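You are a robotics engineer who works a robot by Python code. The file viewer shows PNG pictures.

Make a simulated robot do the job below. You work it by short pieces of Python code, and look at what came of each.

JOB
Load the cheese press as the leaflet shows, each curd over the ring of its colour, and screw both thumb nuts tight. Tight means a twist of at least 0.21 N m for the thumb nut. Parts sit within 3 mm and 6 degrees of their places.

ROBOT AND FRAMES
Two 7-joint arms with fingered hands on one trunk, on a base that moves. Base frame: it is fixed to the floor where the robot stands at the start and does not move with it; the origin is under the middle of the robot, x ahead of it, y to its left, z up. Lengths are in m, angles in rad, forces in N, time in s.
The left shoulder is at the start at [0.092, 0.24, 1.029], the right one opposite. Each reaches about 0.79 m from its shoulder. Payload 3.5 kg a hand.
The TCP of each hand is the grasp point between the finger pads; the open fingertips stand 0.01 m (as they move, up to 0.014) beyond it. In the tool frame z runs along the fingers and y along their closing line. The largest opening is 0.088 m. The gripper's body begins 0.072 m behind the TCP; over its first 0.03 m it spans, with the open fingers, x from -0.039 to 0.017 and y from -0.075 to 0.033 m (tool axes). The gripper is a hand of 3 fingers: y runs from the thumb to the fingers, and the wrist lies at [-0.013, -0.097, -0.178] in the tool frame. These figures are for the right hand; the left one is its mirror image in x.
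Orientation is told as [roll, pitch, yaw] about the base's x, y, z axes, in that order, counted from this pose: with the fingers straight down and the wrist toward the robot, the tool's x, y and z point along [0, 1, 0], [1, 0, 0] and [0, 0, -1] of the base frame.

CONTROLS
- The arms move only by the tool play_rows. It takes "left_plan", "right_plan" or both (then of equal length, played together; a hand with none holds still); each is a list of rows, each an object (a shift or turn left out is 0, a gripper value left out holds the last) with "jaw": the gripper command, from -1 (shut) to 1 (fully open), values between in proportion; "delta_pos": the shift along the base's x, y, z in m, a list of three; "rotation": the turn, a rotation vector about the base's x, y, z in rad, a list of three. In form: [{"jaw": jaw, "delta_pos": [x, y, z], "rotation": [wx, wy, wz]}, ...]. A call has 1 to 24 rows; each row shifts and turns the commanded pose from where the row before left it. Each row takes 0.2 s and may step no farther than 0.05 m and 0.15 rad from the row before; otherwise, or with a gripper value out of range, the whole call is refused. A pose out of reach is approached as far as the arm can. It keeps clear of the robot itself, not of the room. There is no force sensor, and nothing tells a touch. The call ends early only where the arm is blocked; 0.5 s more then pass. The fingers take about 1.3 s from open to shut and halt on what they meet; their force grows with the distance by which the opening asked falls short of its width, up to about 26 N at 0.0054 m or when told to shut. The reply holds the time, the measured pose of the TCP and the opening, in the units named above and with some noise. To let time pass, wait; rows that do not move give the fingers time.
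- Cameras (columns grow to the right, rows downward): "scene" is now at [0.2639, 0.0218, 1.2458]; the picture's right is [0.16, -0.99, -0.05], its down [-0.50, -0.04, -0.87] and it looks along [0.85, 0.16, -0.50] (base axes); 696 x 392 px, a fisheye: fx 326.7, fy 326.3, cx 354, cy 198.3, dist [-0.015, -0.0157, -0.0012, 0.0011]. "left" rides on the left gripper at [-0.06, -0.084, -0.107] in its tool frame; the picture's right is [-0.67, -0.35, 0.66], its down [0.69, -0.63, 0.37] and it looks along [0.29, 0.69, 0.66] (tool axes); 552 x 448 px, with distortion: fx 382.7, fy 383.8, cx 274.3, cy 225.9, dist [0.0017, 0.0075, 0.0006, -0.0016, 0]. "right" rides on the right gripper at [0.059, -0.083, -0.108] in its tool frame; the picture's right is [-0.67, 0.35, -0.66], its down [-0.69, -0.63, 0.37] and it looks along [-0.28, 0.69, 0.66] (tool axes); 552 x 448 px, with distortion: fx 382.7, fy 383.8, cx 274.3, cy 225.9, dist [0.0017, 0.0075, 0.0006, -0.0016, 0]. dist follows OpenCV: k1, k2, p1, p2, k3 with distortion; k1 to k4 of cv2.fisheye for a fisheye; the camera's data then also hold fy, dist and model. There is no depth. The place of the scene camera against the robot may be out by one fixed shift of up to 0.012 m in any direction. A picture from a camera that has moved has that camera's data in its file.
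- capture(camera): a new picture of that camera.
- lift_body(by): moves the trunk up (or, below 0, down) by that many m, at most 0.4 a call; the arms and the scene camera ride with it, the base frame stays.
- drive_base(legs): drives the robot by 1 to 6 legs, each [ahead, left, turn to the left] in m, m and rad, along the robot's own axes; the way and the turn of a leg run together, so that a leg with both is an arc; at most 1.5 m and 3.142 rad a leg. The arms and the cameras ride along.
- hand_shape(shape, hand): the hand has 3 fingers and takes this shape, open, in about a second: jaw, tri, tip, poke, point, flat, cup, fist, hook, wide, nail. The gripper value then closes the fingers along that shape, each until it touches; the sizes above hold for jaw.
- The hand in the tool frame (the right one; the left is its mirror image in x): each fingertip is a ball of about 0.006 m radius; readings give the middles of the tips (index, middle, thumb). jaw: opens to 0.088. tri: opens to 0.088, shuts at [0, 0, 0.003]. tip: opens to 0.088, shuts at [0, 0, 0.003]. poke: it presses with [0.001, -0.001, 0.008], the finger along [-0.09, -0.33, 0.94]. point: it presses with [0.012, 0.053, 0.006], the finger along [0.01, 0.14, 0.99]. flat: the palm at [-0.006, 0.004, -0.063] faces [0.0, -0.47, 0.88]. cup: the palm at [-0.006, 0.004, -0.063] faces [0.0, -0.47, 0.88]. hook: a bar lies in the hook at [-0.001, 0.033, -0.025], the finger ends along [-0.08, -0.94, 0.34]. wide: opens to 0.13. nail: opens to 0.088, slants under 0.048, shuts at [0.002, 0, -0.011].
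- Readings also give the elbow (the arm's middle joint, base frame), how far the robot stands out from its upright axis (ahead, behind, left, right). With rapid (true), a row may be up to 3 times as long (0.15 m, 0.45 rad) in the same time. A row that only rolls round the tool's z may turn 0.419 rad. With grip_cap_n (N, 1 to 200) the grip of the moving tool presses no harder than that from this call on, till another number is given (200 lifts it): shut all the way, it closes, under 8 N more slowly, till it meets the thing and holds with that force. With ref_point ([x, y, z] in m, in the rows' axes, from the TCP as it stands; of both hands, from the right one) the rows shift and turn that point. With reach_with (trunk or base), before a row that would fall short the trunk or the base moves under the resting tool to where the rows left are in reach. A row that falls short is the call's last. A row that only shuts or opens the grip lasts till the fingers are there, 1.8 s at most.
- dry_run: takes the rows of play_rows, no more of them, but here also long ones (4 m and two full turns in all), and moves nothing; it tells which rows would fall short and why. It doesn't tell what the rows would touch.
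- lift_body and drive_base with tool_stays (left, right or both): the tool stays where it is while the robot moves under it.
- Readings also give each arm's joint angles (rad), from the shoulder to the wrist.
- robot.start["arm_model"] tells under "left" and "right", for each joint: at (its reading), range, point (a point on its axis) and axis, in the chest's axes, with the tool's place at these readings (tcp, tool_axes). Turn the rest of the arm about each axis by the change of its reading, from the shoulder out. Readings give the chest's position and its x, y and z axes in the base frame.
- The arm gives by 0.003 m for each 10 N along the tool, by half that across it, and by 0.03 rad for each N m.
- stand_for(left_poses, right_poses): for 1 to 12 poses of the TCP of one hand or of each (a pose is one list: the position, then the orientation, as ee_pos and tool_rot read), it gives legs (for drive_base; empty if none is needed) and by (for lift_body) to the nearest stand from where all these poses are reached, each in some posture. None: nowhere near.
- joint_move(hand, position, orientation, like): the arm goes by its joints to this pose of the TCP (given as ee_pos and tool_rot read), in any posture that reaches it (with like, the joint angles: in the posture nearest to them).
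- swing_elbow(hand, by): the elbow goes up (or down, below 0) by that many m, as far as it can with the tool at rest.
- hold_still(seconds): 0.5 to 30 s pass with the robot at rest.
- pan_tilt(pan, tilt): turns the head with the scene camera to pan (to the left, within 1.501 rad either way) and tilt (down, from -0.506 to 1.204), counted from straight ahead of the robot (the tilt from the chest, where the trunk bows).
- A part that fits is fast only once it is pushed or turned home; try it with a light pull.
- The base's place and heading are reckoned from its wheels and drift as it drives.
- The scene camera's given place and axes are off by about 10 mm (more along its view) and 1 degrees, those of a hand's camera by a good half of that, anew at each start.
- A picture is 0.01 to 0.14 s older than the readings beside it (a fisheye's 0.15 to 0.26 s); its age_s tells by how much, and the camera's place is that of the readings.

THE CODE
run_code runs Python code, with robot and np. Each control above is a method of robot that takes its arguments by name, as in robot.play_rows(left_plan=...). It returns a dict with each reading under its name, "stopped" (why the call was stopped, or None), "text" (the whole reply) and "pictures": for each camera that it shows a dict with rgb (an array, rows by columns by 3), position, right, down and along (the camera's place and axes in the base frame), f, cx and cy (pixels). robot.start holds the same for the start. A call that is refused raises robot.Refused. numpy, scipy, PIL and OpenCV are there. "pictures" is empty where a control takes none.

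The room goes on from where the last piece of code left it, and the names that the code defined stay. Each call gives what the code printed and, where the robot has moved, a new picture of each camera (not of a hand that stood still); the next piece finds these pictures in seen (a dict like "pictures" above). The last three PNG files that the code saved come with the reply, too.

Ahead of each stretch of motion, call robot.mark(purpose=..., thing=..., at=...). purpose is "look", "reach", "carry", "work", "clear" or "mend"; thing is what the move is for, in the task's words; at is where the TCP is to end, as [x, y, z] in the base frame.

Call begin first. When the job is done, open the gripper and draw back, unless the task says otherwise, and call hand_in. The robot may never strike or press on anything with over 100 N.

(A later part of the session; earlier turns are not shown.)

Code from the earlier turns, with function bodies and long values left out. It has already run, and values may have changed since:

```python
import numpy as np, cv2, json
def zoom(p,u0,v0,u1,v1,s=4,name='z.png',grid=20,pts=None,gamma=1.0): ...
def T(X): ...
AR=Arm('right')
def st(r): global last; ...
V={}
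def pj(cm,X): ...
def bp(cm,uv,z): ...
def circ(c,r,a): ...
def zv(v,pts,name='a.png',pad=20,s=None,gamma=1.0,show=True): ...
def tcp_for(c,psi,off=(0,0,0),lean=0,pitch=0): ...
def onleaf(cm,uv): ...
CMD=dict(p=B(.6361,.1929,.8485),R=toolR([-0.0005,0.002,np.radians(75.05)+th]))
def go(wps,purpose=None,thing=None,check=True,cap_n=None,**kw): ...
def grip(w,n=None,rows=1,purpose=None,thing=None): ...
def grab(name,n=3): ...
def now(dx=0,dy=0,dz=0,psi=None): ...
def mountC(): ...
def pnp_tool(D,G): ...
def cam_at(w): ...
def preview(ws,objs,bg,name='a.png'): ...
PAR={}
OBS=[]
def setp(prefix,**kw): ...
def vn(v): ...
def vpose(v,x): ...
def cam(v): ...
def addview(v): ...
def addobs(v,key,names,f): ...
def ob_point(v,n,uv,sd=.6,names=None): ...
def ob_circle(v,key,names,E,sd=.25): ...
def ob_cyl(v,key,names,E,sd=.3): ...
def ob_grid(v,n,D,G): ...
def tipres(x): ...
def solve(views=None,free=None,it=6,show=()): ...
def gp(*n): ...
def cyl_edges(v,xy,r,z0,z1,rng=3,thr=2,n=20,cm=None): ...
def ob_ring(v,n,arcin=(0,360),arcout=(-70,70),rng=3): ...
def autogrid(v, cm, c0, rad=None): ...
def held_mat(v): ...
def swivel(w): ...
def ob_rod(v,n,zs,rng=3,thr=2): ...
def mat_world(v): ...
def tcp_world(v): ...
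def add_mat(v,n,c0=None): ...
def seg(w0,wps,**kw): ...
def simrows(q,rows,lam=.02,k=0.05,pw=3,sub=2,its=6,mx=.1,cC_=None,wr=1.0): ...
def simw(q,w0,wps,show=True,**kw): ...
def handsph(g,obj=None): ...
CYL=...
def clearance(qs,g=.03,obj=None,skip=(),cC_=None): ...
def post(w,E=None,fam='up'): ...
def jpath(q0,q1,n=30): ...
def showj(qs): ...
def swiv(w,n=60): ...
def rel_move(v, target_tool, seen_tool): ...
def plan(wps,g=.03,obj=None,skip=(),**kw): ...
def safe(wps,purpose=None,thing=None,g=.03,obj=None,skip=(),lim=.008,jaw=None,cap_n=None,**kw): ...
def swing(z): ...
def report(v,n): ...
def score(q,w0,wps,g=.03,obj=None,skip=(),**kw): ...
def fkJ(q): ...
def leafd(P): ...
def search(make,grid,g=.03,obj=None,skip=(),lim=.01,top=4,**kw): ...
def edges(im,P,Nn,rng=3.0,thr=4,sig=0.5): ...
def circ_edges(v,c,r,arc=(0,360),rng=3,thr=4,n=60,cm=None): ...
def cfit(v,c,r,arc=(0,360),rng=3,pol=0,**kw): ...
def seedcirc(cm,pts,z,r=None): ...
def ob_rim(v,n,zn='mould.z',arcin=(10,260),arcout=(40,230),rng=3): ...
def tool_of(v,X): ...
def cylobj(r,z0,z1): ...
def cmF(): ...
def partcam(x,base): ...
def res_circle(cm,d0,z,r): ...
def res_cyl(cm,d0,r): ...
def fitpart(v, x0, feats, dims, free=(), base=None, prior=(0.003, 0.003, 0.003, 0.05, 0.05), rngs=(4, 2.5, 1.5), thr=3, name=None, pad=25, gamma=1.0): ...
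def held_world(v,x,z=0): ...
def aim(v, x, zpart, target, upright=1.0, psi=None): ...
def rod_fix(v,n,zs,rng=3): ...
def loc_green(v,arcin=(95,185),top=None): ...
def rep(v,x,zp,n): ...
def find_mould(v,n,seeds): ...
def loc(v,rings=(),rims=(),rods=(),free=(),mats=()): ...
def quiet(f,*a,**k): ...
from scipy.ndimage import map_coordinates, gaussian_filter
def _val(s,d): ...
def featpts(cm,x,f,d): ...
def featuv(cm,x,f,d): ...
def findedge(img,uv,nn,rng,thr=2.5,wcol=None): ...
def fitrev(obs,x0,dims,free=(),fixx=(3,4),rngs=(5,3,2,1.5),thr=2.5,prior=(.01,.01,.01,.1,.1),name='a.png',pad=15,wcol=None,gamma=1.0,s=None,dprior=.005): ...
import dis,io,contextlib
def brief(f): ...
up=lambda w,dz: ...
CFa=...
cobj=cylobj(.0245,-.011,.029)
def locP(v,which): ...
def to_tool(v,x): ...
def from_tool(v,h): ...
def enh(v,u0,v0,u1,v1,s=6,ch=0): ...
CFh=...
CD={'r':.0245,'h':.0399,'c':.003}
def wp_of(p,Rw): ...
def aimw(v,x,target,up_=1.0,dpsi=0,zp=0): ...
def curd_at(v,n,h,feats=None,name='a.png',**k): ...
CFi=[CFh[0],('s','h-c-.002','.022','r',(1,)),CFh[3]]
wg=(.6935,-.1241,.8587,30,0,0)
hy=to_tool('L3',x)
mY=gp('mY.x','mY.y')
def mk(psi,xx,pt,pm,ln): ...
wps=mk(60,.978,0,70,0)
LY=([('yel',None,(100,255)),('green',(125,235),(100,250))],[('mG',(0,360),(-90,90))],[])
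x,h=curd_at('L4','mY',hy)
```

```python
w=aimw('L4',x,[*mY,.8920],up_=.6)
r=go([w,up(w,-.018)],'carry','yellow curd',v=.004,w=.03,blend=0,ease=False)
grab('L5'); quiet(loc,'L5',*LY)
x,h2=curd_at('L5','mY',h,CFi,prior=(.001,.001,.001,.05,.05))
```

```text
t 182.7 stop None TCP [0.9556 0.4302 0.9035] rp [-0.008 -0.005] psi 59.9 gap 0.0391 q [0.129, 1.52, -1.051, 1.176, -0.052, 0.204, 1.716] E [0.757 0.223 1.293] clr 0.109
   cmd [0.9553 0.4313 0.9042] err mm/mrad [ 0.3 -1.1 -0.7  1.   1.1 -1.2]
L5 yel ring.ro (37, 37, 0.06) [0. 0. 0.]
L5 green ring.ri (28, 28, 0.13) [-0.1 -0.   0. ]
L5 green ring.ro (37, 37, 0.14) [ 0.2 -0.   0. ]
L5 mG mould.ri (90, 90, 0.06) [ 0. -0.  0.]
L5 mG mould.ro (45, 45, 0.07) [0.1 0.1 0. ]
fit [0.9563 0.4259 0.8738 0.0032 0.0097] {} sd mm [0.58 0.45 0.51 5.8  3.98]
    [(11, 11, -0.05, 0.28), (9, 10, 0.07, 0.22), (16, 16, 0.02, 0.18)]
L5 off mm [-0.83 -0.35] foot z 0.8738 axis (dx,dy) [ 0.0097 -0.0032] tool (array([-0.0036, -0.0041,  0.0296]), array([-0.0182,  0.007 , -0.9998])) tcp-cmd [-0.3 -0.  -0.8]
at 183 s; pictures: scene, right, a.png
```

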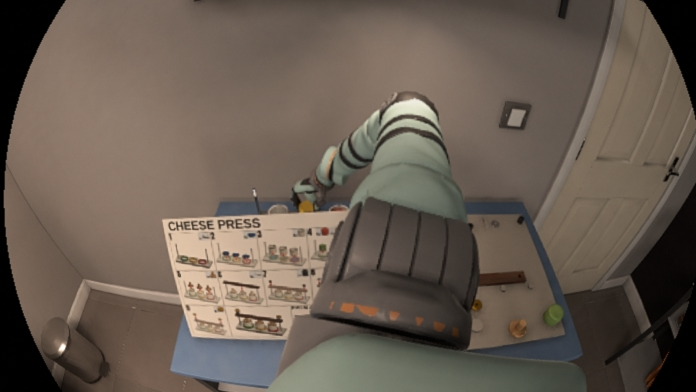

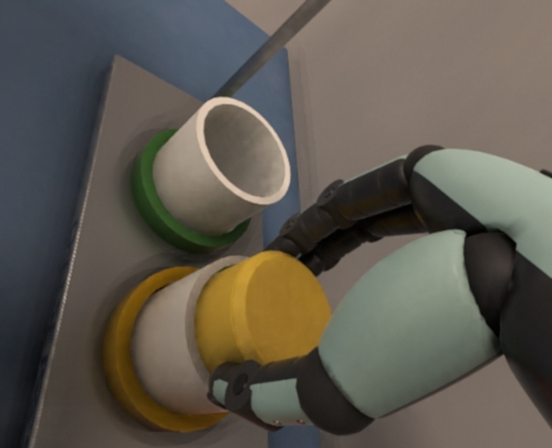

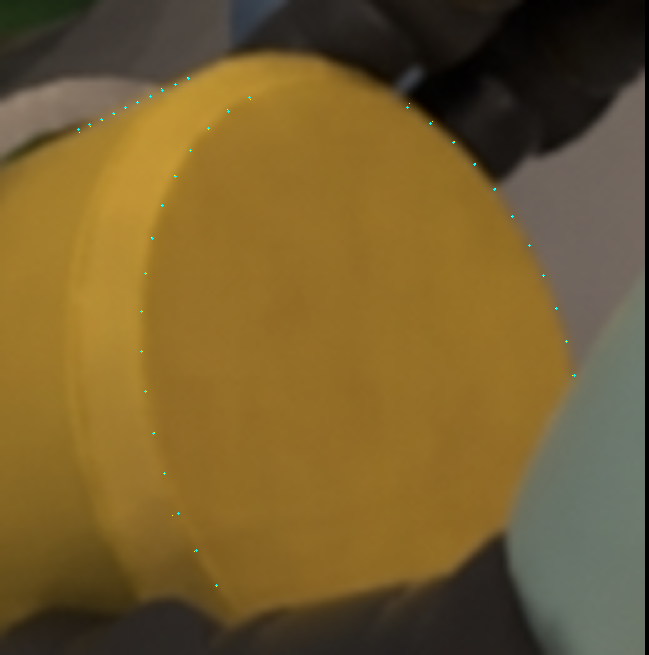

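```python
grip(.068,200,purpose='clear',thing='yellow curd')
grab('L6'); quiet(loc,'L6',*LY)
zoom(V['L6'],90,220,340,440,s=4,name='a.png',grid=20,pts=pj(cam('L6'),circ([*mY,.882],.0215,np.linspace(0,6.28,30))))
CYL['cgreen']=(0.612,-0.214,0.87,0.0245); CYL['fol3']=(.602,-.101,.868,.009)
print(bp(cam('L2'),(37,362),.834),bp(cam('L1'),(15,385),.834))
def mk(psi,pm,ln,pt):
    return [now(0,0,.03),(.978,.345,1.0,68,0,0),(.978,.25,1.0,68,0,0),(.80,.02,.99,pm,0,0),(.612,-.212,.93,psi,ln,pt),(.612,-.212,.895,psi,ln,pt),(.612,-.212,.859,psi,ln,pt)]
search(mk,[(-45,-30,-15,0,15),(20,40),(0,),(0,)],g=.068,skip=('mY','cgreen'),top=8)
```

```text
t 184.6 stop None TCP [0.9549 0.43   0.9028] rp [-0.007 -0.006] psi 59.8 gap 0.0697 q [0.122, 1.522, -1.044, 1.178, -0.049, 0.204, 1.712] E [0.755 0.225 1.294] clr 0.108
   cmd [0.9553 0.4313 0.9042] err mm/mrad [-0.3 -1.3 -1.4  2.3  1.4 -3.2]
[[0.0054, 0.0399, 0.0031], [-0.0093, 0.0399, 0.004], [0.0003, -0.0414, 0.003]]
L6 yel ring.ro (37, 37, 0.1) [-0.  0.  0.]
L6 green ring.ri (27, 27, 0.16) [-0.1 -0.   0. ]
L6 green ring.ro (35, 36, 0.12) [ 0.2 -0.   0. ]
L6 mG mould.ri (90, 90, 0.08) [ 0. -0.  0.]
L6 mG mould.ro (45, 45, 0.06) [0.1 0.1 0. ]
[ 0.6254 -0.1099  0.834 ] [ 0.6249 -0.1079  0.834 ]
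1.59 (-45, 20, 0, 0) 0.28 0.08 [-0.93  1.06 -1.38  1.2   2.15  0.95  0.8   0.61  0.02  1.25] {'leaf': (0.043, 0, 16), 'wall': (0.026, 5, 4), 'table': (0.022, 27, 1), 'rodR': (0.005, 3, 2), 'mG': (0.022, 0, 0), 'mR': (0.025, 0, 2)}
1.6 (-30, 40, 0, 0) 0.24 0.05 [-0.96  0.98 -1.38  1.08  1.93  1.1   0.69  0.59  0.01  1.25] {'leaf': (0.043, 0, 16), 'wall': (0.026, 4, 4), 'table': (0.022, 27, 1), 'rodR': (0.006, 3, 2), 'mG': (0.022, 0, 0), 'mR': (0.025, 0, 2)}
1.63 (-30, 20, 0, 0) 0.27 0.07 [-0.96  0.98 -1.38  1.08  1.93  1.1   0.69  0.59  0.01  1.25] {'leaf': (0.043, 0, 16), 'wall': (0.026, 5, 4), 'table': (0.022, 26, 1), 'rodR': (0.005, 3, 2), 'mG': (0.022, 0, 0), 'mR': (0.025, 0, 2)}
1.65 (-45, 40, 0, 0) 0.22 0.05 [-0.93  1.06 -1.39  1.2   2.15  0.96  0.81  0.61  0.02  1.25] {'leaf': (0.043, 0, 16), 'wall': (0.026, 5, 4), 'table': (0.022, 30, 1), 'rodR': (0.005, 3, 2), 'mG': (0.022, 0, 0), 'mR': (0.025, 0, 2)}
1.65 (-15, 40, 0, 0) 0.22 0.05 [-0.97  0.9  -1.39  0.9   1.71  1.23  0.61  0.57 -0.    1.23] {'leaf': (0.043, 0, 16), 'wall': (0.026, 4, 4), 'table': (0.022, 26, 1), 'rodR': (0.005, 3, 2), 'mG': (0.022, 0, 0), 'mR': (0.025, 0, 2)}
1.65 (0, 40, 0, 0) 0.22 0.05 [-0.96  0.78 -1.41  0.64  1.49  1.35  0.56  0.54 -0.01  1.22] {'leaf': (0.043, 0, 16), 'wall': (0.026, 5, 4), 'table': (0.022, 26, 1), 'rodR': (0.005, 3, 2), 'mG': (0.022, 0, 0), 'mR': (0.025, 0, 2)}
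1.67 (-15, 20, 0, 0) 0.27 0.05 [-0.97  0.9  -1.39  0.9   1.71  1.23  0.61  0.57 -0.    1.23] {'leaf': (0.043, 0, 16), 'wall': (0.026, 5, 4), 'table': (0.022, 26, 1), 'rodR': (0.005, 3, 2), 'mG': (0.022, 0, 0), 'mR': (0.025, 0, 2)}
1.69 (0, 20, 0, 0) 0.27 0.05 [-0.96  0.78 -1.41  0.64  1.49  1.35  0.56  0.54 -0.01  1.22] {'leaf': (0.043, 0, 16), 'wall': (0.026, 5, 4), 'table': (0.022, 26, 1), 'rodR': (0.005, 3, 2), 'mG': (0.022, 0, 0), 'mR': (0.025, 0, 2)}
at 185 s; pictures: scene, right, a.png
```

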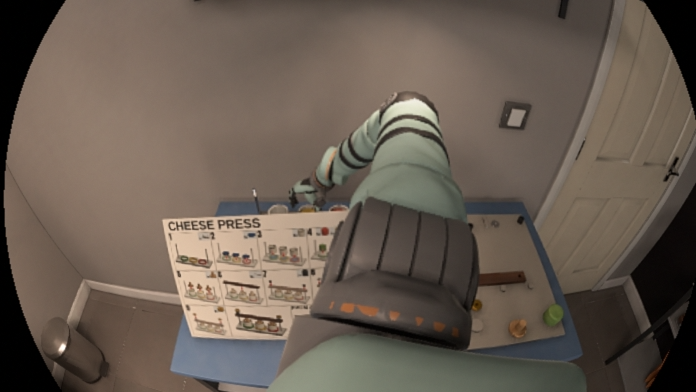

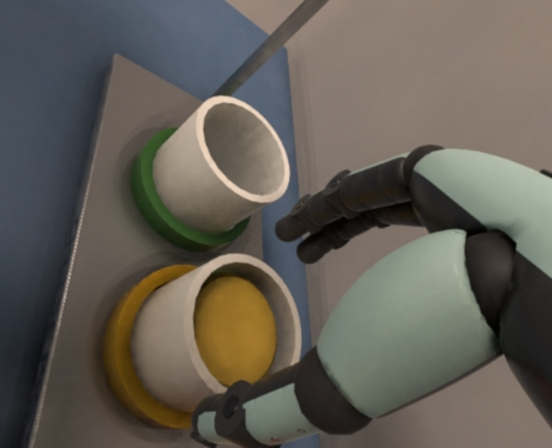

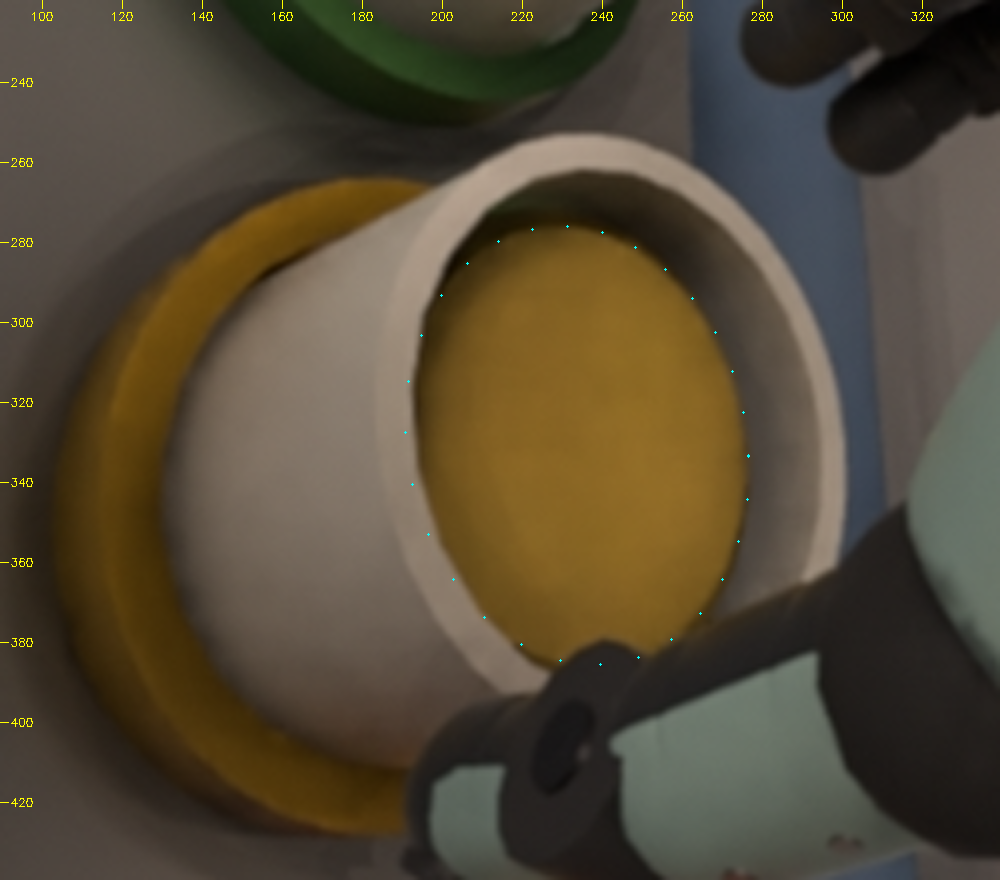

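```python
print(AR.rg)
def mk(psi,pm,zz,ym):
    return [now(0,0,.04),(.978,.365,zz,68,0,0),(.978,.25,zz,68,0,0),(.80,ym,.97,pm,0,0),(.612,-.212,.92,psi,0,0),(.612,-.212,.895,psi,0,0),(.612,-.212,.859,psi,0,0)]
search(mk,[(-45,-30,-15),(0,20,40),(1.008,),(.02,-.04)],g=.068,skip=('mY','cgreen'),top=6)
cl,o=None,None
r_=plan(mk(-30,20,1.008,-.04),g=.068,skip=('mY','cgreen'))
print(type(r_),[type(a) for a in r_])
o=[a for a in r_ if isinstance(a,np.ndarray)][0]; print(np.round(o[:,:7],2))
```

```text
[[-1.1519  2.9671]
 [-0.4014  2.5656]
 [-2.5656  2.5656]
 [ 0.0349  2.5133]
 [-2.8623  2.8623]
 [-2.8623  2.8623]
 [-3.002   3.002 ]]
0.64 (-45, 0, 1.008, 0.02) 0.27 0.18 [-0.89  1.06 -1.46  1.2   2.16  0.98  0.83  0.62  0.02  1.25] {'leaf': (0.043, 0, 16), 'wall': (0.026, 4, 4), 'table': (0.022, 27, 1), 'rodR': (0.017, 3, 2), 'mG': (0.022, 0, 0), 'mR': (0.025, 0, 2)}
0.67 (-45, 40, 1.008, 0.02) 0.21 0.15 [-0.9   1.06 -1.44  1.2   2.16  0.98  0.82  0.62  0.02  1.25] {'leaf': (0.043, 0, 16), 'wall': (0.026, 4, 4), 'table': (0.022, 30, 1), 'rodR': (0.017, 3, 2), 'mG': (0.022, 0, 0), 'mR': (0.025, 0, 2)}
0.68 (-45, 20, 1.008, 0.02) 0.26 0.16 [-0.9   1.06 -1.44  1.2   2.16  0.98  0.83  0.62  0.02  1.25] {'leaf': (0.043, 0, 16), 'wall': (0.026, 4, 4), 'table': (0.022, 27, 1), 'rodR': (0.017, 3, 2), 'mG': (0.022, 0, 0), 'mR': (0.025, 0, 2)}
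0.7 (-45, 0, 1.008, -0.04) 0.27 0.16 [-0.9   1.06 -1.43  1.2   2.16  0.97  0.82  0.62  0.02  1.25] {'leaf': (0.043, 0, 16), 'wall': (0.026, 4, 4), 'table': (0.022, 26, 1), 'rodR': (0.017, 3, 2), 'mG': (0.022, 0, 0), 'mR': (0.025, 0, 2)}
0.7 (-30, 0, 1.008, 0.02) 0.27 0.16 [-0.91  0.99 -1.47  1.08  1.96  1.14  0.71  0.6   0.01  1.24] {'leaf': (0.043, 0, 16), 'wall': (0.026, 4, 4), 'table': (0.022, 27, 1), 'rodR': (0.017, 3, 2), 'mG': (0.022, 0, 0), 'mR': (0.025, 0, 2)}
0.7 (-45, 20, 1.008, -0.04) 0.23 0.14 [-0.91  1.06 -1.42  1.2   2.16  0.97  0.82  0.62  0.02  1.25] {'leaf': (0.043, 0, 16), 'wall': (0.026, 4, 4), 'table': (0.022, 28, 1), 'rodR': (0.017, 3, 2), 'mG': (0.022, 0, 0), 'mR': (0.025, 0, 2)}
plan n 27 end q [-0.94  0.99 -1.41  1.08  1.94  1.11  0.7 ] E [0.6  0.01 1.24] maxdq 0.23 mg 0.11 err 0.000 {'leaf': (0.043, 0, 16), 'wall': (0.026, 4, 4), 'table': (0.022, 26, 1), 'rodR': (0.017, 3, 2), 'mG': (0.022, 0, 0), 'mR': (0.025, 0, 2)}
<class 'tuple'> [<class 'dict'>, <class 'numpy.ndarray'>]
[[ 0.12  1.58 -1.05  1.23 -0.04  0.2   1.73]
 [ 0.05  1.67 -0.99  1.29 -0.01  0.25  1.7 ]
 [-0.09  1.74 -0.88  1.28  0.05  0.38  1.55]
 [-0.21  1.79 -0.82  1.24  0.13  0.54  1.39]
 [-0.35  1.82 -0.8   1.21  0.27  0.65  1.22]
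 [-0.45  1.84 -0.81  1.18  0.4   0.75  1.06]
 [-0.53  1.83 -0.83  1.15  0.47  0.85  0.94]
 [-0.63  1.85 -0.87  1.18  0.64  0.91  0.81]
 [-0.73  1.89 -0.91  1.28  0.86  0.94  0.66]
 [-0.79  1.9  -0.97  1.36  1.03  0.99  0.54]
 [-0.83  1.9  -1.02  1.42  1.15  1.04  0.45]
 [-0.86  1.88 -1.07  1.47  1.24  1.1   0.38]
 [-0.89  1.85 -1.12  1.5   1.31  1.15  0.34]
 [-0.92  1.81 -1.16  1.52  1.36  1.2   0.3 ]
 [-0.94  1.77 -1.19  1.52  1.4   1.24  0.29]
 [-0.96  1.71 -1.22  1.51  1.43  1.28  0.29]
 [-0.98  1.65 -1.25  1.49  1.46  1.31  0.29]
 [-1.    1.6  -1.28  1.49  1.51  1.33  0.3 ]
 [-1.01  1.54 -1.3   1.5   1.57  1.34  0.31]
 [-1.02  1.48 -1.32  1.5   1.63  1.34  0.34]
 [-1.03  1.41 -1.34  1.48  1.68  1.34  0.38]
 [-1.03  1.35 -1.36  1.45  1.73  1.33  0.43]
 [-1.04  1.28 -1.38  1.41  1.79  1.31  0.5 ]
 [-1.04  1.21 -1.39  1.36  1.84  1.28  0.58]
 [-1.02  1.13 -1.41  1.28  1.9   1.21  0.66]
 [-0.97  1.03 -1.41  1.15  1.92  1.15  0.68]
 [-0.94  0.99 -1.41  1.08  1.94  1.11  0.7 ]]
at 185 s; pictures: none, as the robot has not moved
```

```python
wps=mk(-35,5,1.008,.02)[:-1]
r=safe(wps,'reach','green curd',g=.068,skip=('mY',),jaw=.068)
grab('M1')
x,d=fitrev([('M1',[CFa[0],('s','h-c-.002','c+.003','r',(1,)),CFa[3]])],[.612,-.214,.8297],CD,fixx=(2,3,4),rngs=(14,8,5,3,2),thr=2.,name='a.png')
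```

```text
plan n 27 end q [-0.96  1.11 -1.47  1.26  1.99  1.16  0.73] E [0.62 0.02 1.27] maxdq 0.28 mg 0.16 err 0.000 {'leaf': (0.043, 0, 16), 'wall': (0.026, 4, 4), 'rodR': (0.017, 3, 2), 'mG': (0.022, 0, 0), 'mR': (0.025, 0, 2)}
t 190.5 stop None TCP [ 0.6532 -0.1604  0.9315] rp [ 0.    -0.002] psi -26.3 gap 0.0697 q [-0.878, 1.332, -1.576, 1.531, 1.95, 1.326, 0.56] E [0.674 0.054 1.3  ] clr 0.331
   cmd [ 0.6534 -0.1609  0.931 ] err mm/mrad [-0.2  0.4  0.5 -0.9 -1.8 -2. ]
t 191.6 stop None TCP [ 0.6113 -0.2117  0.8971] rp [ 0.    -0.004] psi -35.0 gap 0.0697 q [-0.899, 1.114, -1.567, 1.265, 2.016, 1.199, 0.742] E [0.625 0.025 1.264] clr 0.350
   cmd [ 0.612 -0.212  0.895] err mm/mrad [-0.7  0.3  2.1 -2.3 -3.3 -0.1]
fit [ 0.6166 -0.2111  0.8297  0.      0.    ] {} sd mm [0.06 0.04]
    [(18, 23, -0.14, 0.36), (9, 10, -0.09, 0.26), (20, 23, -0.17, 0.25)]
at 192 s; pictures: scene, right, a.png
```

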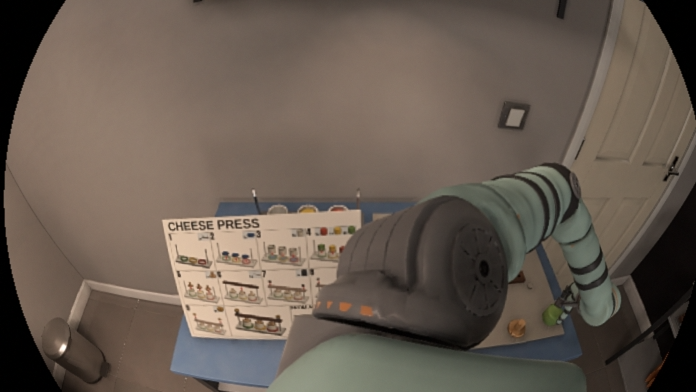

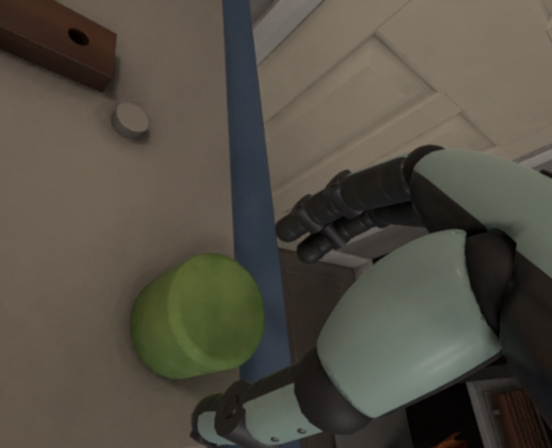

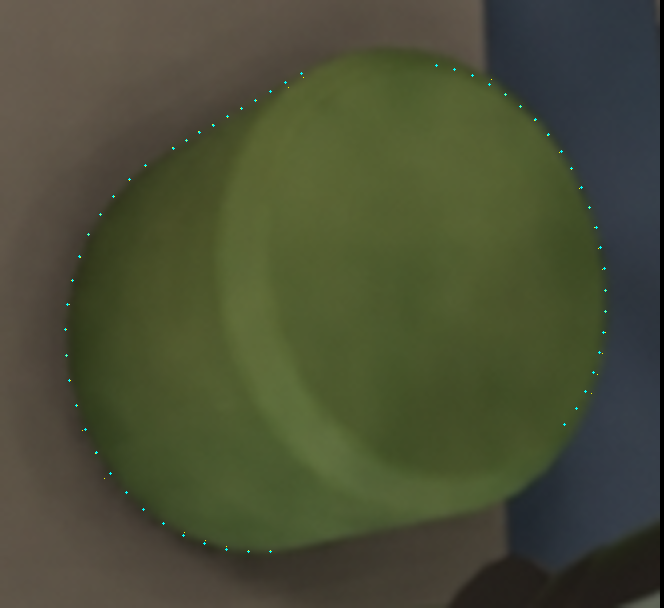

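```python
xg,d=fitrev([('M1',[CFa[0],('s','h-c-.002','c+.003','r',(1,-1)),CFa[3],CFh[3]])],x[:3],CD,fixx=(3,4),rngs=(3,2,1.5),thr=1.,name=None)
print(tcp_world('M1')[0]-T(CMD['p']))
wg=tcp_for((.6166,-.2111,.8557),-35,(-.001,-.002,.0035),0,0); wg=(wg[0]+.0003,wg[1],wg[2]-.001)+wg[3:]
r=safe([up(wg,.024),wg],'reach','green curd',g=.068,skip=('cgreen',),v=.02)
grab('M2')
x,d=fitrev([('M2',CFh)],[.6166,-.2111,.8297],CD,fixx=(3,4),rngs=(6,4,3,2,1.5),thr=.7,name='a.png')
print(tool_of('M2',x[:3]+[0,0,.026]))
```

```text
fit [ 0.6168 -0.2114  0.8293  0.      0.    ] {} sd mm [0.04 0.08 0.14]
    [(17, 23, -0.11, 0.23), (18, 20, -0.01, 0.11), (20, 23, -0.04, 0.17), (7, 16, -0.58, 0.6)]
[-0.0009 -0.0005  0.0004]
plan n 3 end q [-0.84  1.03 -1.56  1.12  2.07  1.1   0.78] E [0.61 0.02 1.23] maxdq 0.07 mg 0.27 err 0.000 {'table': (0.018, 2, 0)}
t 192.5 stop None TCP [ 0.6164 -0.2116  0.8573] rp [ 0.    -0.004] psi -35.0 gap 0.0697 q [-0.831, 1.023, -1.587, 1.117, 2.073, 1.112, 0.782] E [0.612 0.028 1.233] clr 0.339
   cmd [ 0.6191 -0.2114  0.8582] err mm/mrad [-2.7 -0.1 -0.9 -2.3 -3.3 -0.1]
fit [ 0.6168 -0.2115  0.8291  0.      0.    ] {} sd mm [0.1  0.14 0.19]
    [(11, 11, -0.21, 0.21), (9, 10, -0.12, 0.17), (15, 19, 0.15, 0.19), (13, 16, -0.28, 0.28)]
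[ 0.0003 -0.0005  0.0023]
at 193 s; pictures: scene, right, a.png
```

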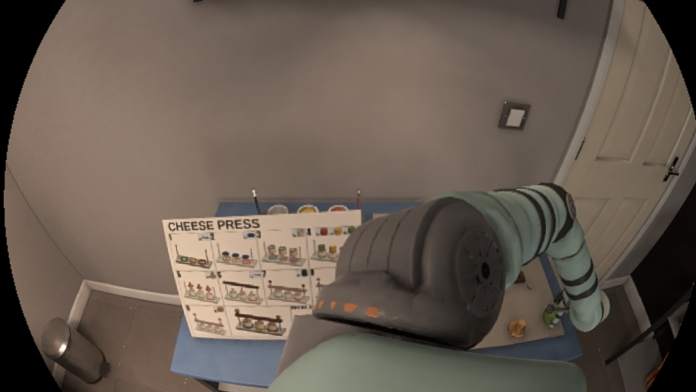

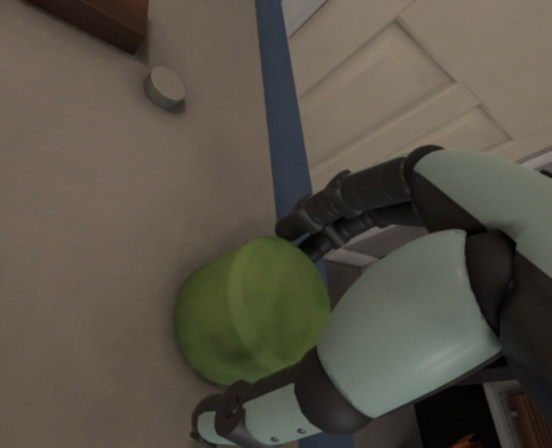

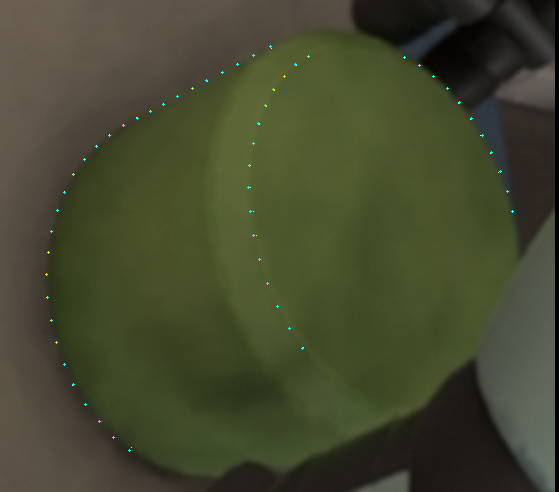

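```python
CYL.pop('cgreen',None)
grip(0,15,purpose='reach',thing='green curd')
r=go([now(0,0,.018)],'carry','green curd',v=.008)
grab('M3'); print(last['right_fingertips'])
x,d=fitrev([('M3',CFh)],x[:3]+[0,0,.018],CD,fixx=(),rngs=(6,4,3,2,1.5),thr=.7,name='a.png')
hg=to_tool('M3',x); print(hg)
mG=gp('mG.x','mG.y')
def mk(psi,pt,pm,p2,zh):
    wt=tcp_for((*mG,.897),psi,hg[0],0,0)
    return [now(0,0,.04),(.80,.02,.99,15,0,0),(.978,.24,1.026,pm,0,0),(.978,.345,1.026,pm,0,pt),(.965,.45,zh,p2,0,pt),up(wt,.04),wt]
search(mk,[(30,40,50,60),(0,-3),(65,),(40,50,60),(1.0,)],g=.045,obj=cobj,skip=('mG',),top=10,v=.045)
```

```text
t 194.3 stop None TCP [ 0.6166 -0.2116  0.8574] rp [ 0.    -0.004] psi -35.0 gap 0.0413 q [-0.831, 1.023, -1.587, 1.119, 2.075, 1.112, 0.778] E [0.612 0.028 1.233] clr 0.339
   cmd [ 0.6191 -0.2114  0.8582] err mm/mrad [-2.5 -0.2 -0.8 -2.3 -3.3 -0.1]
[[0.0048, 0.0264, 0.0031], [-0.0108, 0.027, 0.0033], [-0.0001, -0.028, 0.0028]]
t 195.4 stop None TCP [ 0.618  -0.2127  0.8775] rp [-0.002 -0.004] psi -35.1 gap 0.041 q [-0.855, 1.077, -1.585, 1.197, 2.054, 1.15, 0.764] E [0.622 0.027 1.25 ] clr 0.343
   cmd [ 0.6191 -0.2114  0.8762] err mm/mrad [-1.1 -1.3  1.3 -3.9 -2.1 -2.1]
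[[0.0048, 0.0264, 0.0031], [-0.0086, 0.0259, 0.0034], [-0.0008, -0.0285, 0.0039]]
fit [ 0.6163 -0.2121  0.8475 -0.0073  0.0018] {} sd mm [0.08 0.1  0.12 1.57 2.21]
    [(11, 11, -0.02, 0.15), (10, 10, 0.1, 0.15), (19, 19, 0.03, 0.22), (13, 16, -0.01, 0.12)]
(array([-0.0006, -0.0014,  0.0289]), array([ 0.0046, -0.0006, -1.    ]))
0.36 (40, -3, 65, 40, 1.0) 0.25 0.27 [ 0.54  1.49 -1.34  1.25  1.   -0.31  1.29  0.76  0.27  1.3 ] {'leaf': (0.036, 24, 16), 'wall': (0.031, 21, 4), 'table': (0.039, 0, 41), 'rodR': (0.018, 16, 34), 'rodL': (0.019, 24, 5), 'mY': (0.032, 24, 39)}
0.36 (30, -3, 65, 40, 1.0) 0.25 0.27 [ 0.5   1.47 -1.25  1.29  0.93 -0.5   1.56  0.76  0.27  1.29] {'leaf': (0.037, 24, 16), 'wall': (0.031, 21, 4), 'table': (0.04, 0, 41), 'rodR': (0.018, 16, 34), 'rodL': (0.027, 24, 5), 'mY': (0.033, 24, 39)}
0.64 (40, -3, 65, 60, 1.0) 0.54 0.27 [ 1.06  1.44 -2.16  1.24  0.06 -0.15  2.46  0.76  0.33  1.33] {'leaf': (0.036, 24, 16), 'wall': (0.032, 16, 6), 'table': (0.04, 0, 41), 'rodR': (0.018, 16, 41), 'rodL': (0.019, 24, 5), 'mY': (0.032, 24, 39)}
0.72 (40, -3, 65, 50, 1.0) 0.61 0.27 [ 0.96  1.47 -2.    1.25  0.4  -0.16  2.06  0.76  0.32  1.33] {'leaf': (0.036, 23, 16), 'wall': (0.032, 16, 6), 'table': (0.039, 0, 41), 'rodR': (0.018, 16, 34), 'rodL': (0.019, 23, 5), 'mY': (0.032, 23, 39)}
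0.76 (30, -3, 65, 50, 1.0) 0.66 0.27 [ 1.03  1.45 -2.07  1.28  0.62 -0.31  2.1   0.76  0.33  1.33] {'leaf': (0.037, 24, 16), 'wall': (0.032, 16, 6), 'table': (0.04, 0, 41), 'rodR': (0.018, 16, 41), 'rodL': (0.027, 24, 5), 'mY': (0.033, 24, 39)}
0.86 (50, -3, 65, 40, 1.0) 0.45 0.27 [ 0.8   1.49 -1.77  1.2   1.54 -0.03  0.63  0.77  0.3   1.32] {'leaf': (0.039, 24, 16), 'wall': (0.031, 21, 4), 'table': (0.04, 0, 41), 'rodR': (0.018, 16, 34), 'rodL': (0.011, 24, 5), 'mY': (0.032, 24, 39)}
0.92 (50, -3, 65, 50, 1.0) 0.51 0.27 [ 0.85  1.48 -1.85  1.19  0.19 -0.    1.99  0.76  0.3   1.32] {'leaf': (0.039, 23, 16), 'wall': (0.032, 16, 6), 'table': (0.039, 0, 41), 'rodR': (0.018, 16, 34), 'rodL': (0.011, 23, 5), 'mY': (0.032, 23, 39)}
0.99 (50, -3, 65, 60, 1.0) 0.59 0.27 [ 0.85  1.48 -1.85  1.19 -0.18 -0.    2.36  0.76  0.3   1.32] {'leaf': (0.039, 23, 16), 'wall': (0.032, 16, 6), 'table': (0.039, 0, 41), 'rodR': (0.018, 16, 34), 'rodL': (0.011, 23, 5), 'mY': (0.032, 23, 39)}
1.04 (30, -3, 65, 60, 1.0) 0.51 0.12 [ 1.18  1.39 -2.34  1.28  0.37 -0.26  2.46  0.76  0.35  1.34] {'leaf': (0.037, 26, 16), 'wall': (0.032, 16, 6), 'table': (0.039, 0, 41), 'rodR': (0.019, 16, 34), 'rodL': (0.027, 26, 5), 'mY': (0.033, 26, 39)}
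1.13 (50, 0, 65, 60, 1.0) 0.53 0.2 [ 0.85  1.48 -1.85  1.19 -0.6  -0.    2.78  0.76  0.3   1.32] {'leaf': (0.039, 23, 16), 'wall': (0.031, 16, 6), 'table': (0.039, 0, 41), 'rodR': (0.018, 16, 34), 'rodL': (0.011, 23, 5), 'mY': (0.032, 23, 39)}
at 195 s; pictures: scene, right, a.png
```

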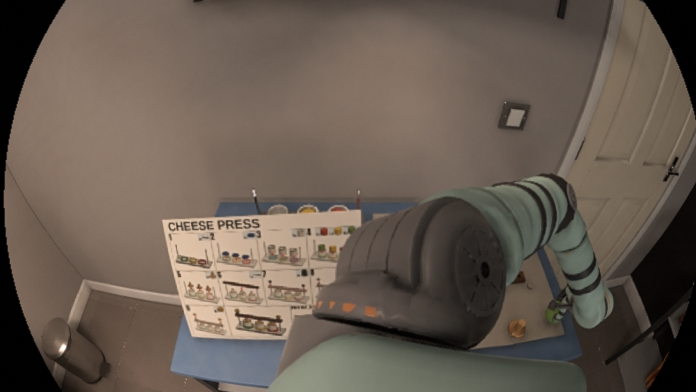

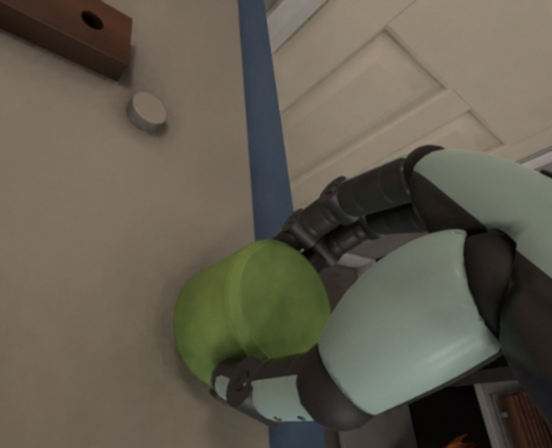

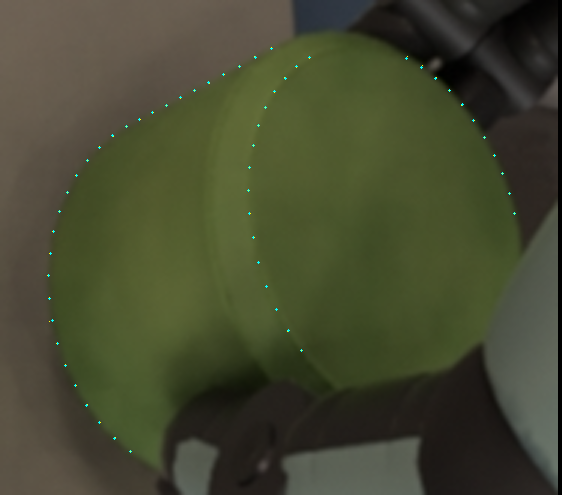

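```python
wps=mk(35,-3,65,40,1.0)
r=safe(wps[:-1],'carry','green curd',g=.045,obj=cobj,skip=('mG',),v=.045)
_=plan([wps[-1],up(wps[-1],-.022)],g=.045,obj=cobj,skip=('mG',))
```

```text
plan n 24 end q [ 0.57  1.59 -1.31  1.38  1.04 -0.45  1.4 ] E [0.77 0.26 1.33] maxdq 0.25 mg 0.27 err 0.000 {'wall': (0.031, 20, 4), 'table': (0.04, 0, 41), 'rodR': (0.018, 16, 41), 'rodL': (0.027, 23, 19)}
t 201.2 stop None TCP [0.9556 0.515  0.9648] rp [-0.001  0.004] psi 34.7 gap 0.0396 q [0.517, 1.59, -1.243, 1.389, 1.051, -0.466, 1.386] E [0.766 0.265 1.328] clr 0.130
   cmd [0.9568 0.5127 0.9659] err mm/mrad [-1.2  2.3 -1.1 -3.1  2.7 -4.8]
plan n 3 end q [ 0.46  1.42 -1.23  1.21  0.92 -0.4   1.42] E [0.76 0.27 1.28] maxdq 0.09 mg 1.02 err 0.000 {'leaf': (0.031, 2, 16), 'wall': (0.038, 2, 4), 'rodL': (0.023, 2, 5), 'mY': (0.031, 2, 39)}
at 201 s; pictures: scene, right, left
```

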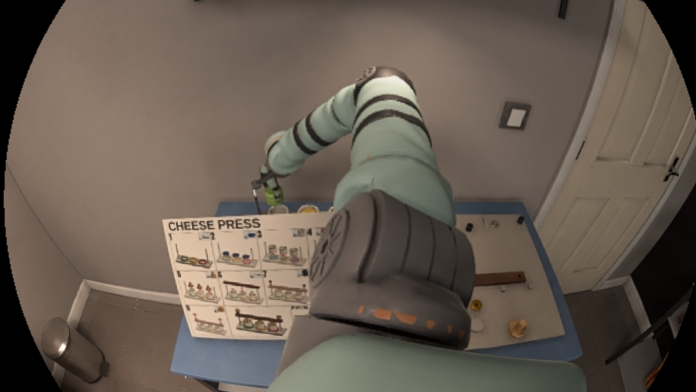

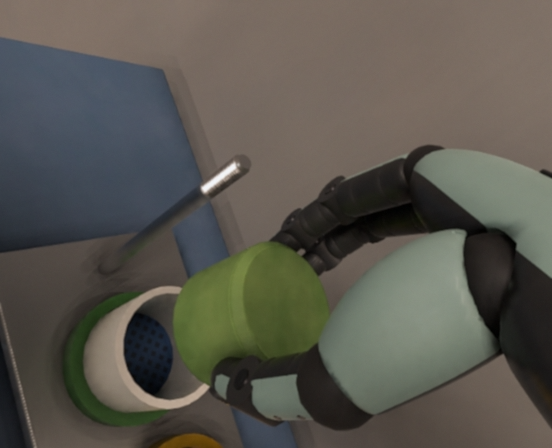

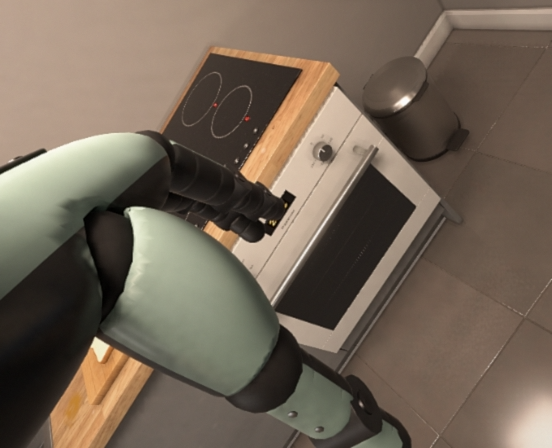

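```python
grab('M4')
r=safe([up(wps[-1],-.002)],'carry','green curd',g=.045,obj=cobj,skip=('mG',),v=.02)
grab('M5')
import copy
print([k for k in PAR if 'rod' in k.lower()])
LG=([('green',None,(100,255))],[('mG',(100,250),(65,85))],[('rodL',np.arange(.86,.95,.004))])
try: loc('M5',*LG)
except Exception as e: print('err',repr(e))
x,h=curd_at('M5','mG',hg)
```

```text
plan n 4 end q [ 0.47  1.48 -1.23  1.28  0.95 -0.42  1.42] E [0.76 0.27 1.29] maxdq 0.04 mg 0.99 err 0.000 {'leaf': (0.035, 3, 16), 'wall': (0.038, 3, 4), 'rodL': (0.023, 3, 5), 'mY': (0.032, 3, 39)}
t 202.9 stop None TCP [0.9555 0.5123 0.923 ] rp [-0.001  0.004] psi 34.7 gap 0.0391 q [0.468, 1.482, -1.227, 1.279, 0.955, -0.419, 1.419] E [0.76  0.272 1.298] clr 0.106
   cmd [0.9568 0.5127 0.9239] err mm/mrad [-1.4 -0.3 -0.9 -3.1  2.7 -4.8]
['rodL.x', 'rodL.y', 'rodL.z', 'rodR.x', 'rodR.y', 'rodR.z', 'rod.r']
M5 green ring.ro (27, 29, 0.2) [-0.1 -0.7  0. ]
M5 mG mould.ri (35, 35, 0.09) [ 0.1 -0.   0. ]
M5 mG mould.ro (2, 2, 0.0) [11.3 -2.   0. ]
err TypeError('cannot unpack non-iterable numpy.float64 object')
fit [0.9538 0.511  0.8938 0.0256 0.0363] {} sd mm [0.1  0.07 0.12 2.2  1.58]
    [(11, 11, 0.04, 0.12), (9, 10, 0.1, 0.14), (16, 19, 0.02, 0.16), (16, 16, -0.02, 0.11)]
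M5 off mm [-2.22 -0.39] foot z 0.8938 axis (dx,dy) [ 0.0363 -0.0256] tool (array([ 0.0003, -0.002 ,  0.0294]), array([-0.0432,  0.0122, -0.999 ])) tcp-cmd [-1.2 -0.8 -0.7]
at 203 s; pictures: scene, right, a.png
```

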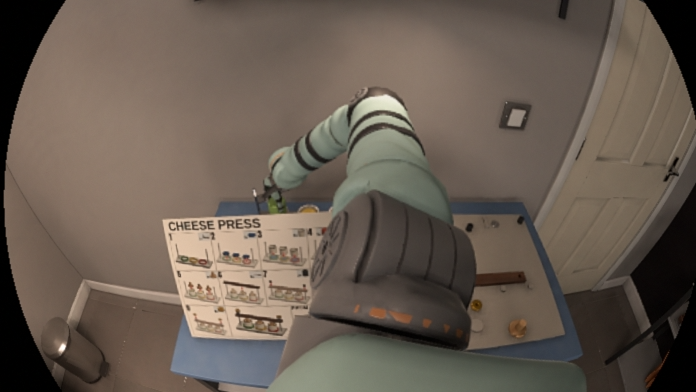

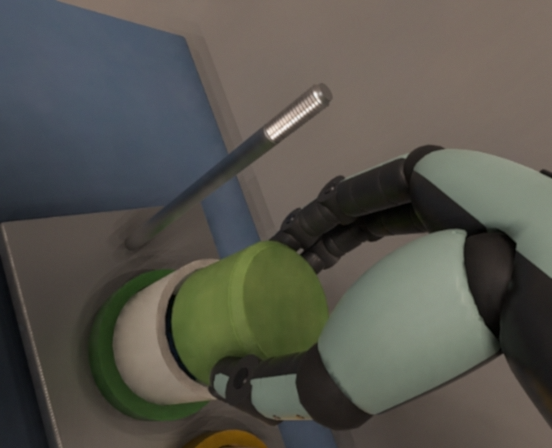

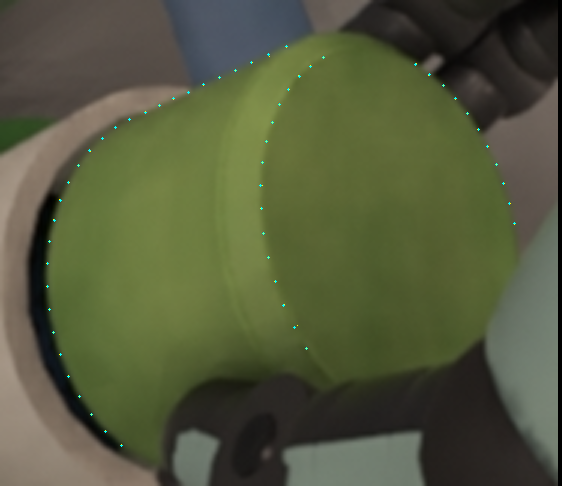

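```python
def dropobs(v):
    OBS[:]=[o for o in OBS if not(o['v']==v and o['key']!='pose')]
def loc2(v,circs,rods=(),free=(),name=None,rngs=(4,2,1.5),thr=2):
    """circs: (landmark,'ro'|'ri'|'mi'|'mo',arcs)"""
    KN={'ro':('ring.z','ring.ro'),'ri':('ring.z','ring.ri'),'mi':('mp.z','mould.ri'),'mo':('mp.z','mould.ro')}
    img=gaussian_filter(V[v]['rgb'].astype(float),(.5,.5,0)); addview(v)
    for rng in rngs:
        dropobs(v); cm=cam(v); pts=[]; inf=[]
        for n,k,arcs in circs:
            names=[n+'.x',n+'.y',*KN[k]]; c=gp(*names)
            uv,nn=featuv(cm,[*c[:3],0,0],('c',0,c[3],arcs,0,4),{}); e,ok=findedge(img,uv,nn,rng,thr)
            rr=((e-uv)*nn).sum(1); ok&=abs(rr-np.median(rr[ok]))<max(1.,rng/2) if ok.any() else ok
            if ok.sum()>2: ob_circle(v,n+k,names,e[ok]); pts.append(e[ok]); inf.append((n+k,int(ok.sum()),len(ok),round(float(np.median(rr[ok])),2)))
        for n,zs in rods: quiet(ob_rod,v,n,zs,rng=max(rng,2))
        with contextlib.redirect_stdout(io.StringIO()) as b: solve(views=[v],free=list(free))
    print(v,inf,b.getvalue().strip()[:200])
    if name: zv(v,np.vstack(pts),name)
LG=dict(circs=[('green','ro',[(100,255)]),('mG','mi',[(100,250)])],rods=[('rodL',[(.86,.945)])])
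try:
    loc2('M5',**LG,name='b.png')
except Exception as e:
    import traceback; traceback.print_exc()
x,h=curd_at('M5','mG',h)
```

```text
M5 [('greenro', 24, 38, 0.21), ('mGmi', 33, 37, -0.02)] 
fit [0.9539 0.5113 0.8935 0.0275 0.0343] {} sd mm [0.1  0.07 0.12 2.2  1.58]
    [(11, 11, 0.05, 0.12), (9, 10, 0.1, 0.14), (16, 19, 0.02, 0.16), (16, 16, -0.02, 0.11)]
M5 off mm [-2.14 -0.06] foot z 0.8935 axis (dx,dy) [ 0.0343 -0.0275] tool (array([ 0.0003, -0.002 ,  0.0294]), array([-0.0432,  0.0122, -0.999 ])) tcp-cmd [-1.2 -0.5 -0.9]
at 203 s; pictures: b.png, a.png
```

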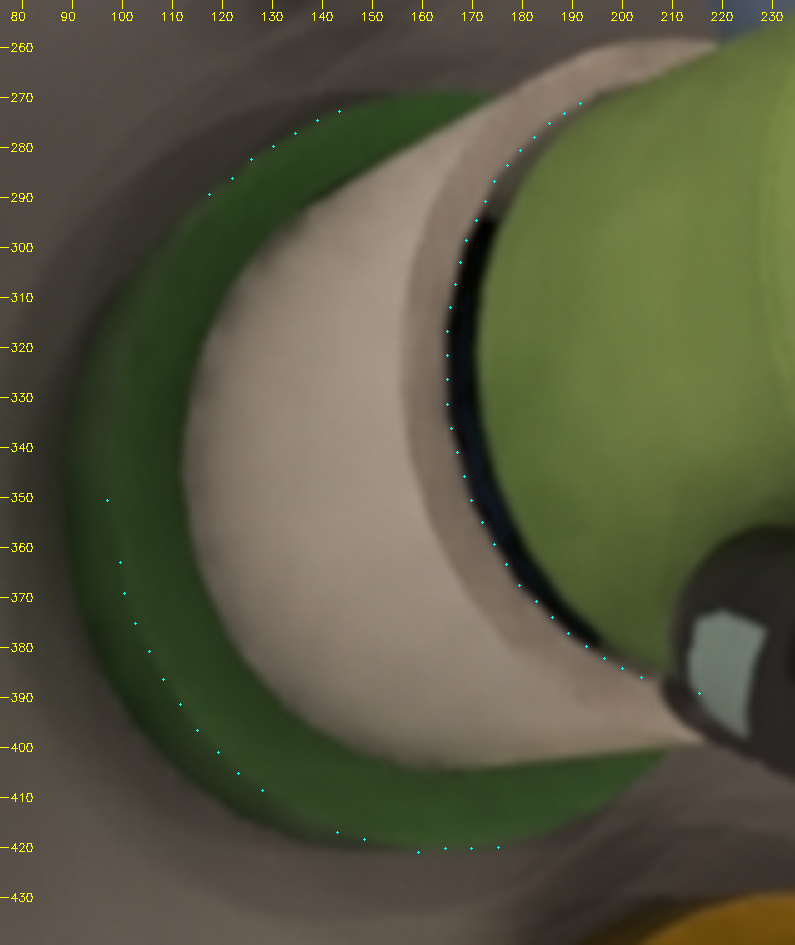

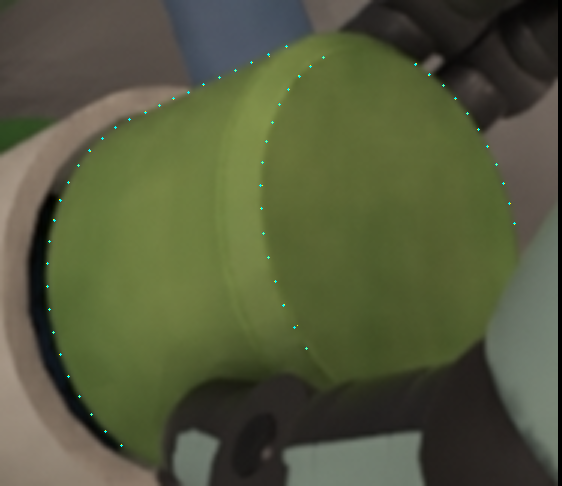

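```python
w=aimw('M5',x,[mG[0]-.0003,mG[1],.8918],up_=.9)
r=go([w],'carry','green curd',v=.004,w=.03,blend=0,ease=False)
grab('M6'); loc2('M6',**LG)
x,h=curd_at('M6','mG',h)
```

```text
t 203.8 stop None TCP [0.9569 0.5141 0.9226] rp [-0.032 -0.013] psi 34.7 gap 0.0391 q [0.459, 1.471, -1.204, 1.285, 0.895, -0.466, 1.468] E [0.758 0.274 1.295] clr 0.102
   cmd [0.9578 0.5135 0.9222] err mm/mrad [-0.9  0.6  0.4  6.   1.8 -5. ]



M6 [('greenro', 27, 38, 0.23), ('mGmi', 34, 37, -0.08)] 
fit [0.9559 0.5121 0.8927 0.0111 0.0043] {} sd mm [0.11 0.07 0.13 2.06 1.58]
    [(11, 11, 0.1, 0.22), (10, 10, 0.13, 0.13), (18, 19, 0.06, 0.16), (16, 16, -0.01, 0.11)]
M6 off mm [-0.13  0.79] foot z 0.8927 axis (dx,dy) [ 0.0043 -0.0111] tool (array([ 0.0003, -0.0018,  0.0297]), array([-0.0445,  0.0127, -0.9989])) tcp-cmd [-1.1  0.   0.2]
at 204 s; pictures: scene, a.png
```

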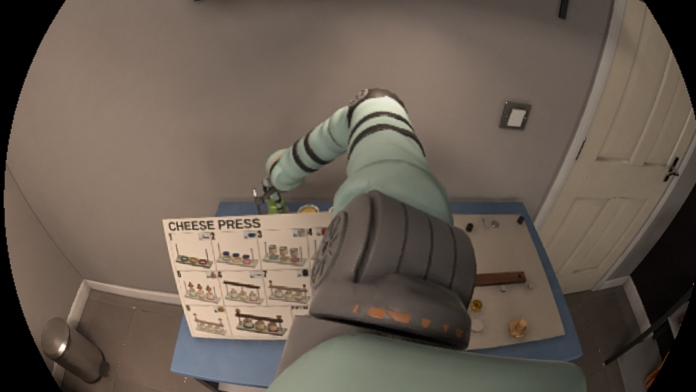

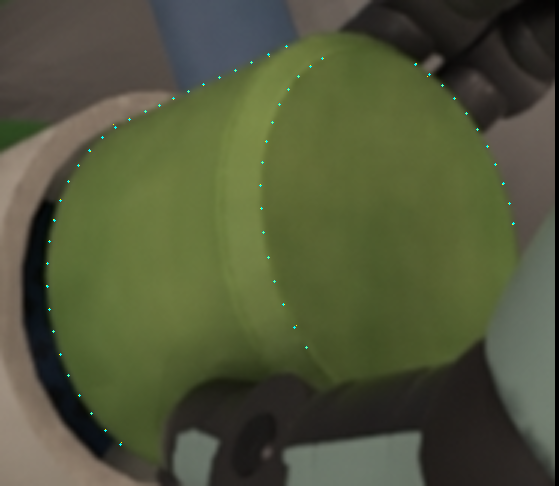

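```python
r=go([now(.0001,-.0005,-.001),now(.0001,-.0005,-.0185)],'carry','green curd',v=.004,blend=0,ease=False)
grab('M7'); loc2('M7',circs=[('green','ro',[(100,255)])],rods=LG['rods'])
x,h2=curd_at('M7','mG',h,CFi,prior=(.001,.001,.001,.05,.05))
```

```text
t 205.0 stop None TCP [0.9575 0.5125 0.9029] rp [-0.032 -0.013] psi 34.6 gap 0.0391 q [0.44, 1.417, -1.197, 1.227, 0.855, -0.443, 1.475] E [0.759 0.275 1.277] clr 0.092
   cmd [0.9579 0.513  0.9037] err mm/mrad [-0.4 -0.5 -0.8  6.   1.8 -7. ]



M7 [('greenro', 24, 38, -0.02)] 
fit [0.9566 0.5114 0.8728 0.0121 0.0023] {} sd mm [0.75 0.21 0.54 4.3  4.99]
    [(11, 11, 0.01, 0.09), (8, 10, 0.0, 0.14), (15, 16, -0.01, 0.05)]
M7 off mm [0.61 0.08] foot z 0.8728 axis (dx,dy) [ 0.0023 -0.0121] tool (array([ 0.0001, -0.0013,  0.0301]), array([-0.0452,  0.0071, -0.999 ])) tcp-cmd [-1.  -0.3 -0.8]
at 205 s; pictures: scene, right, a.png
```

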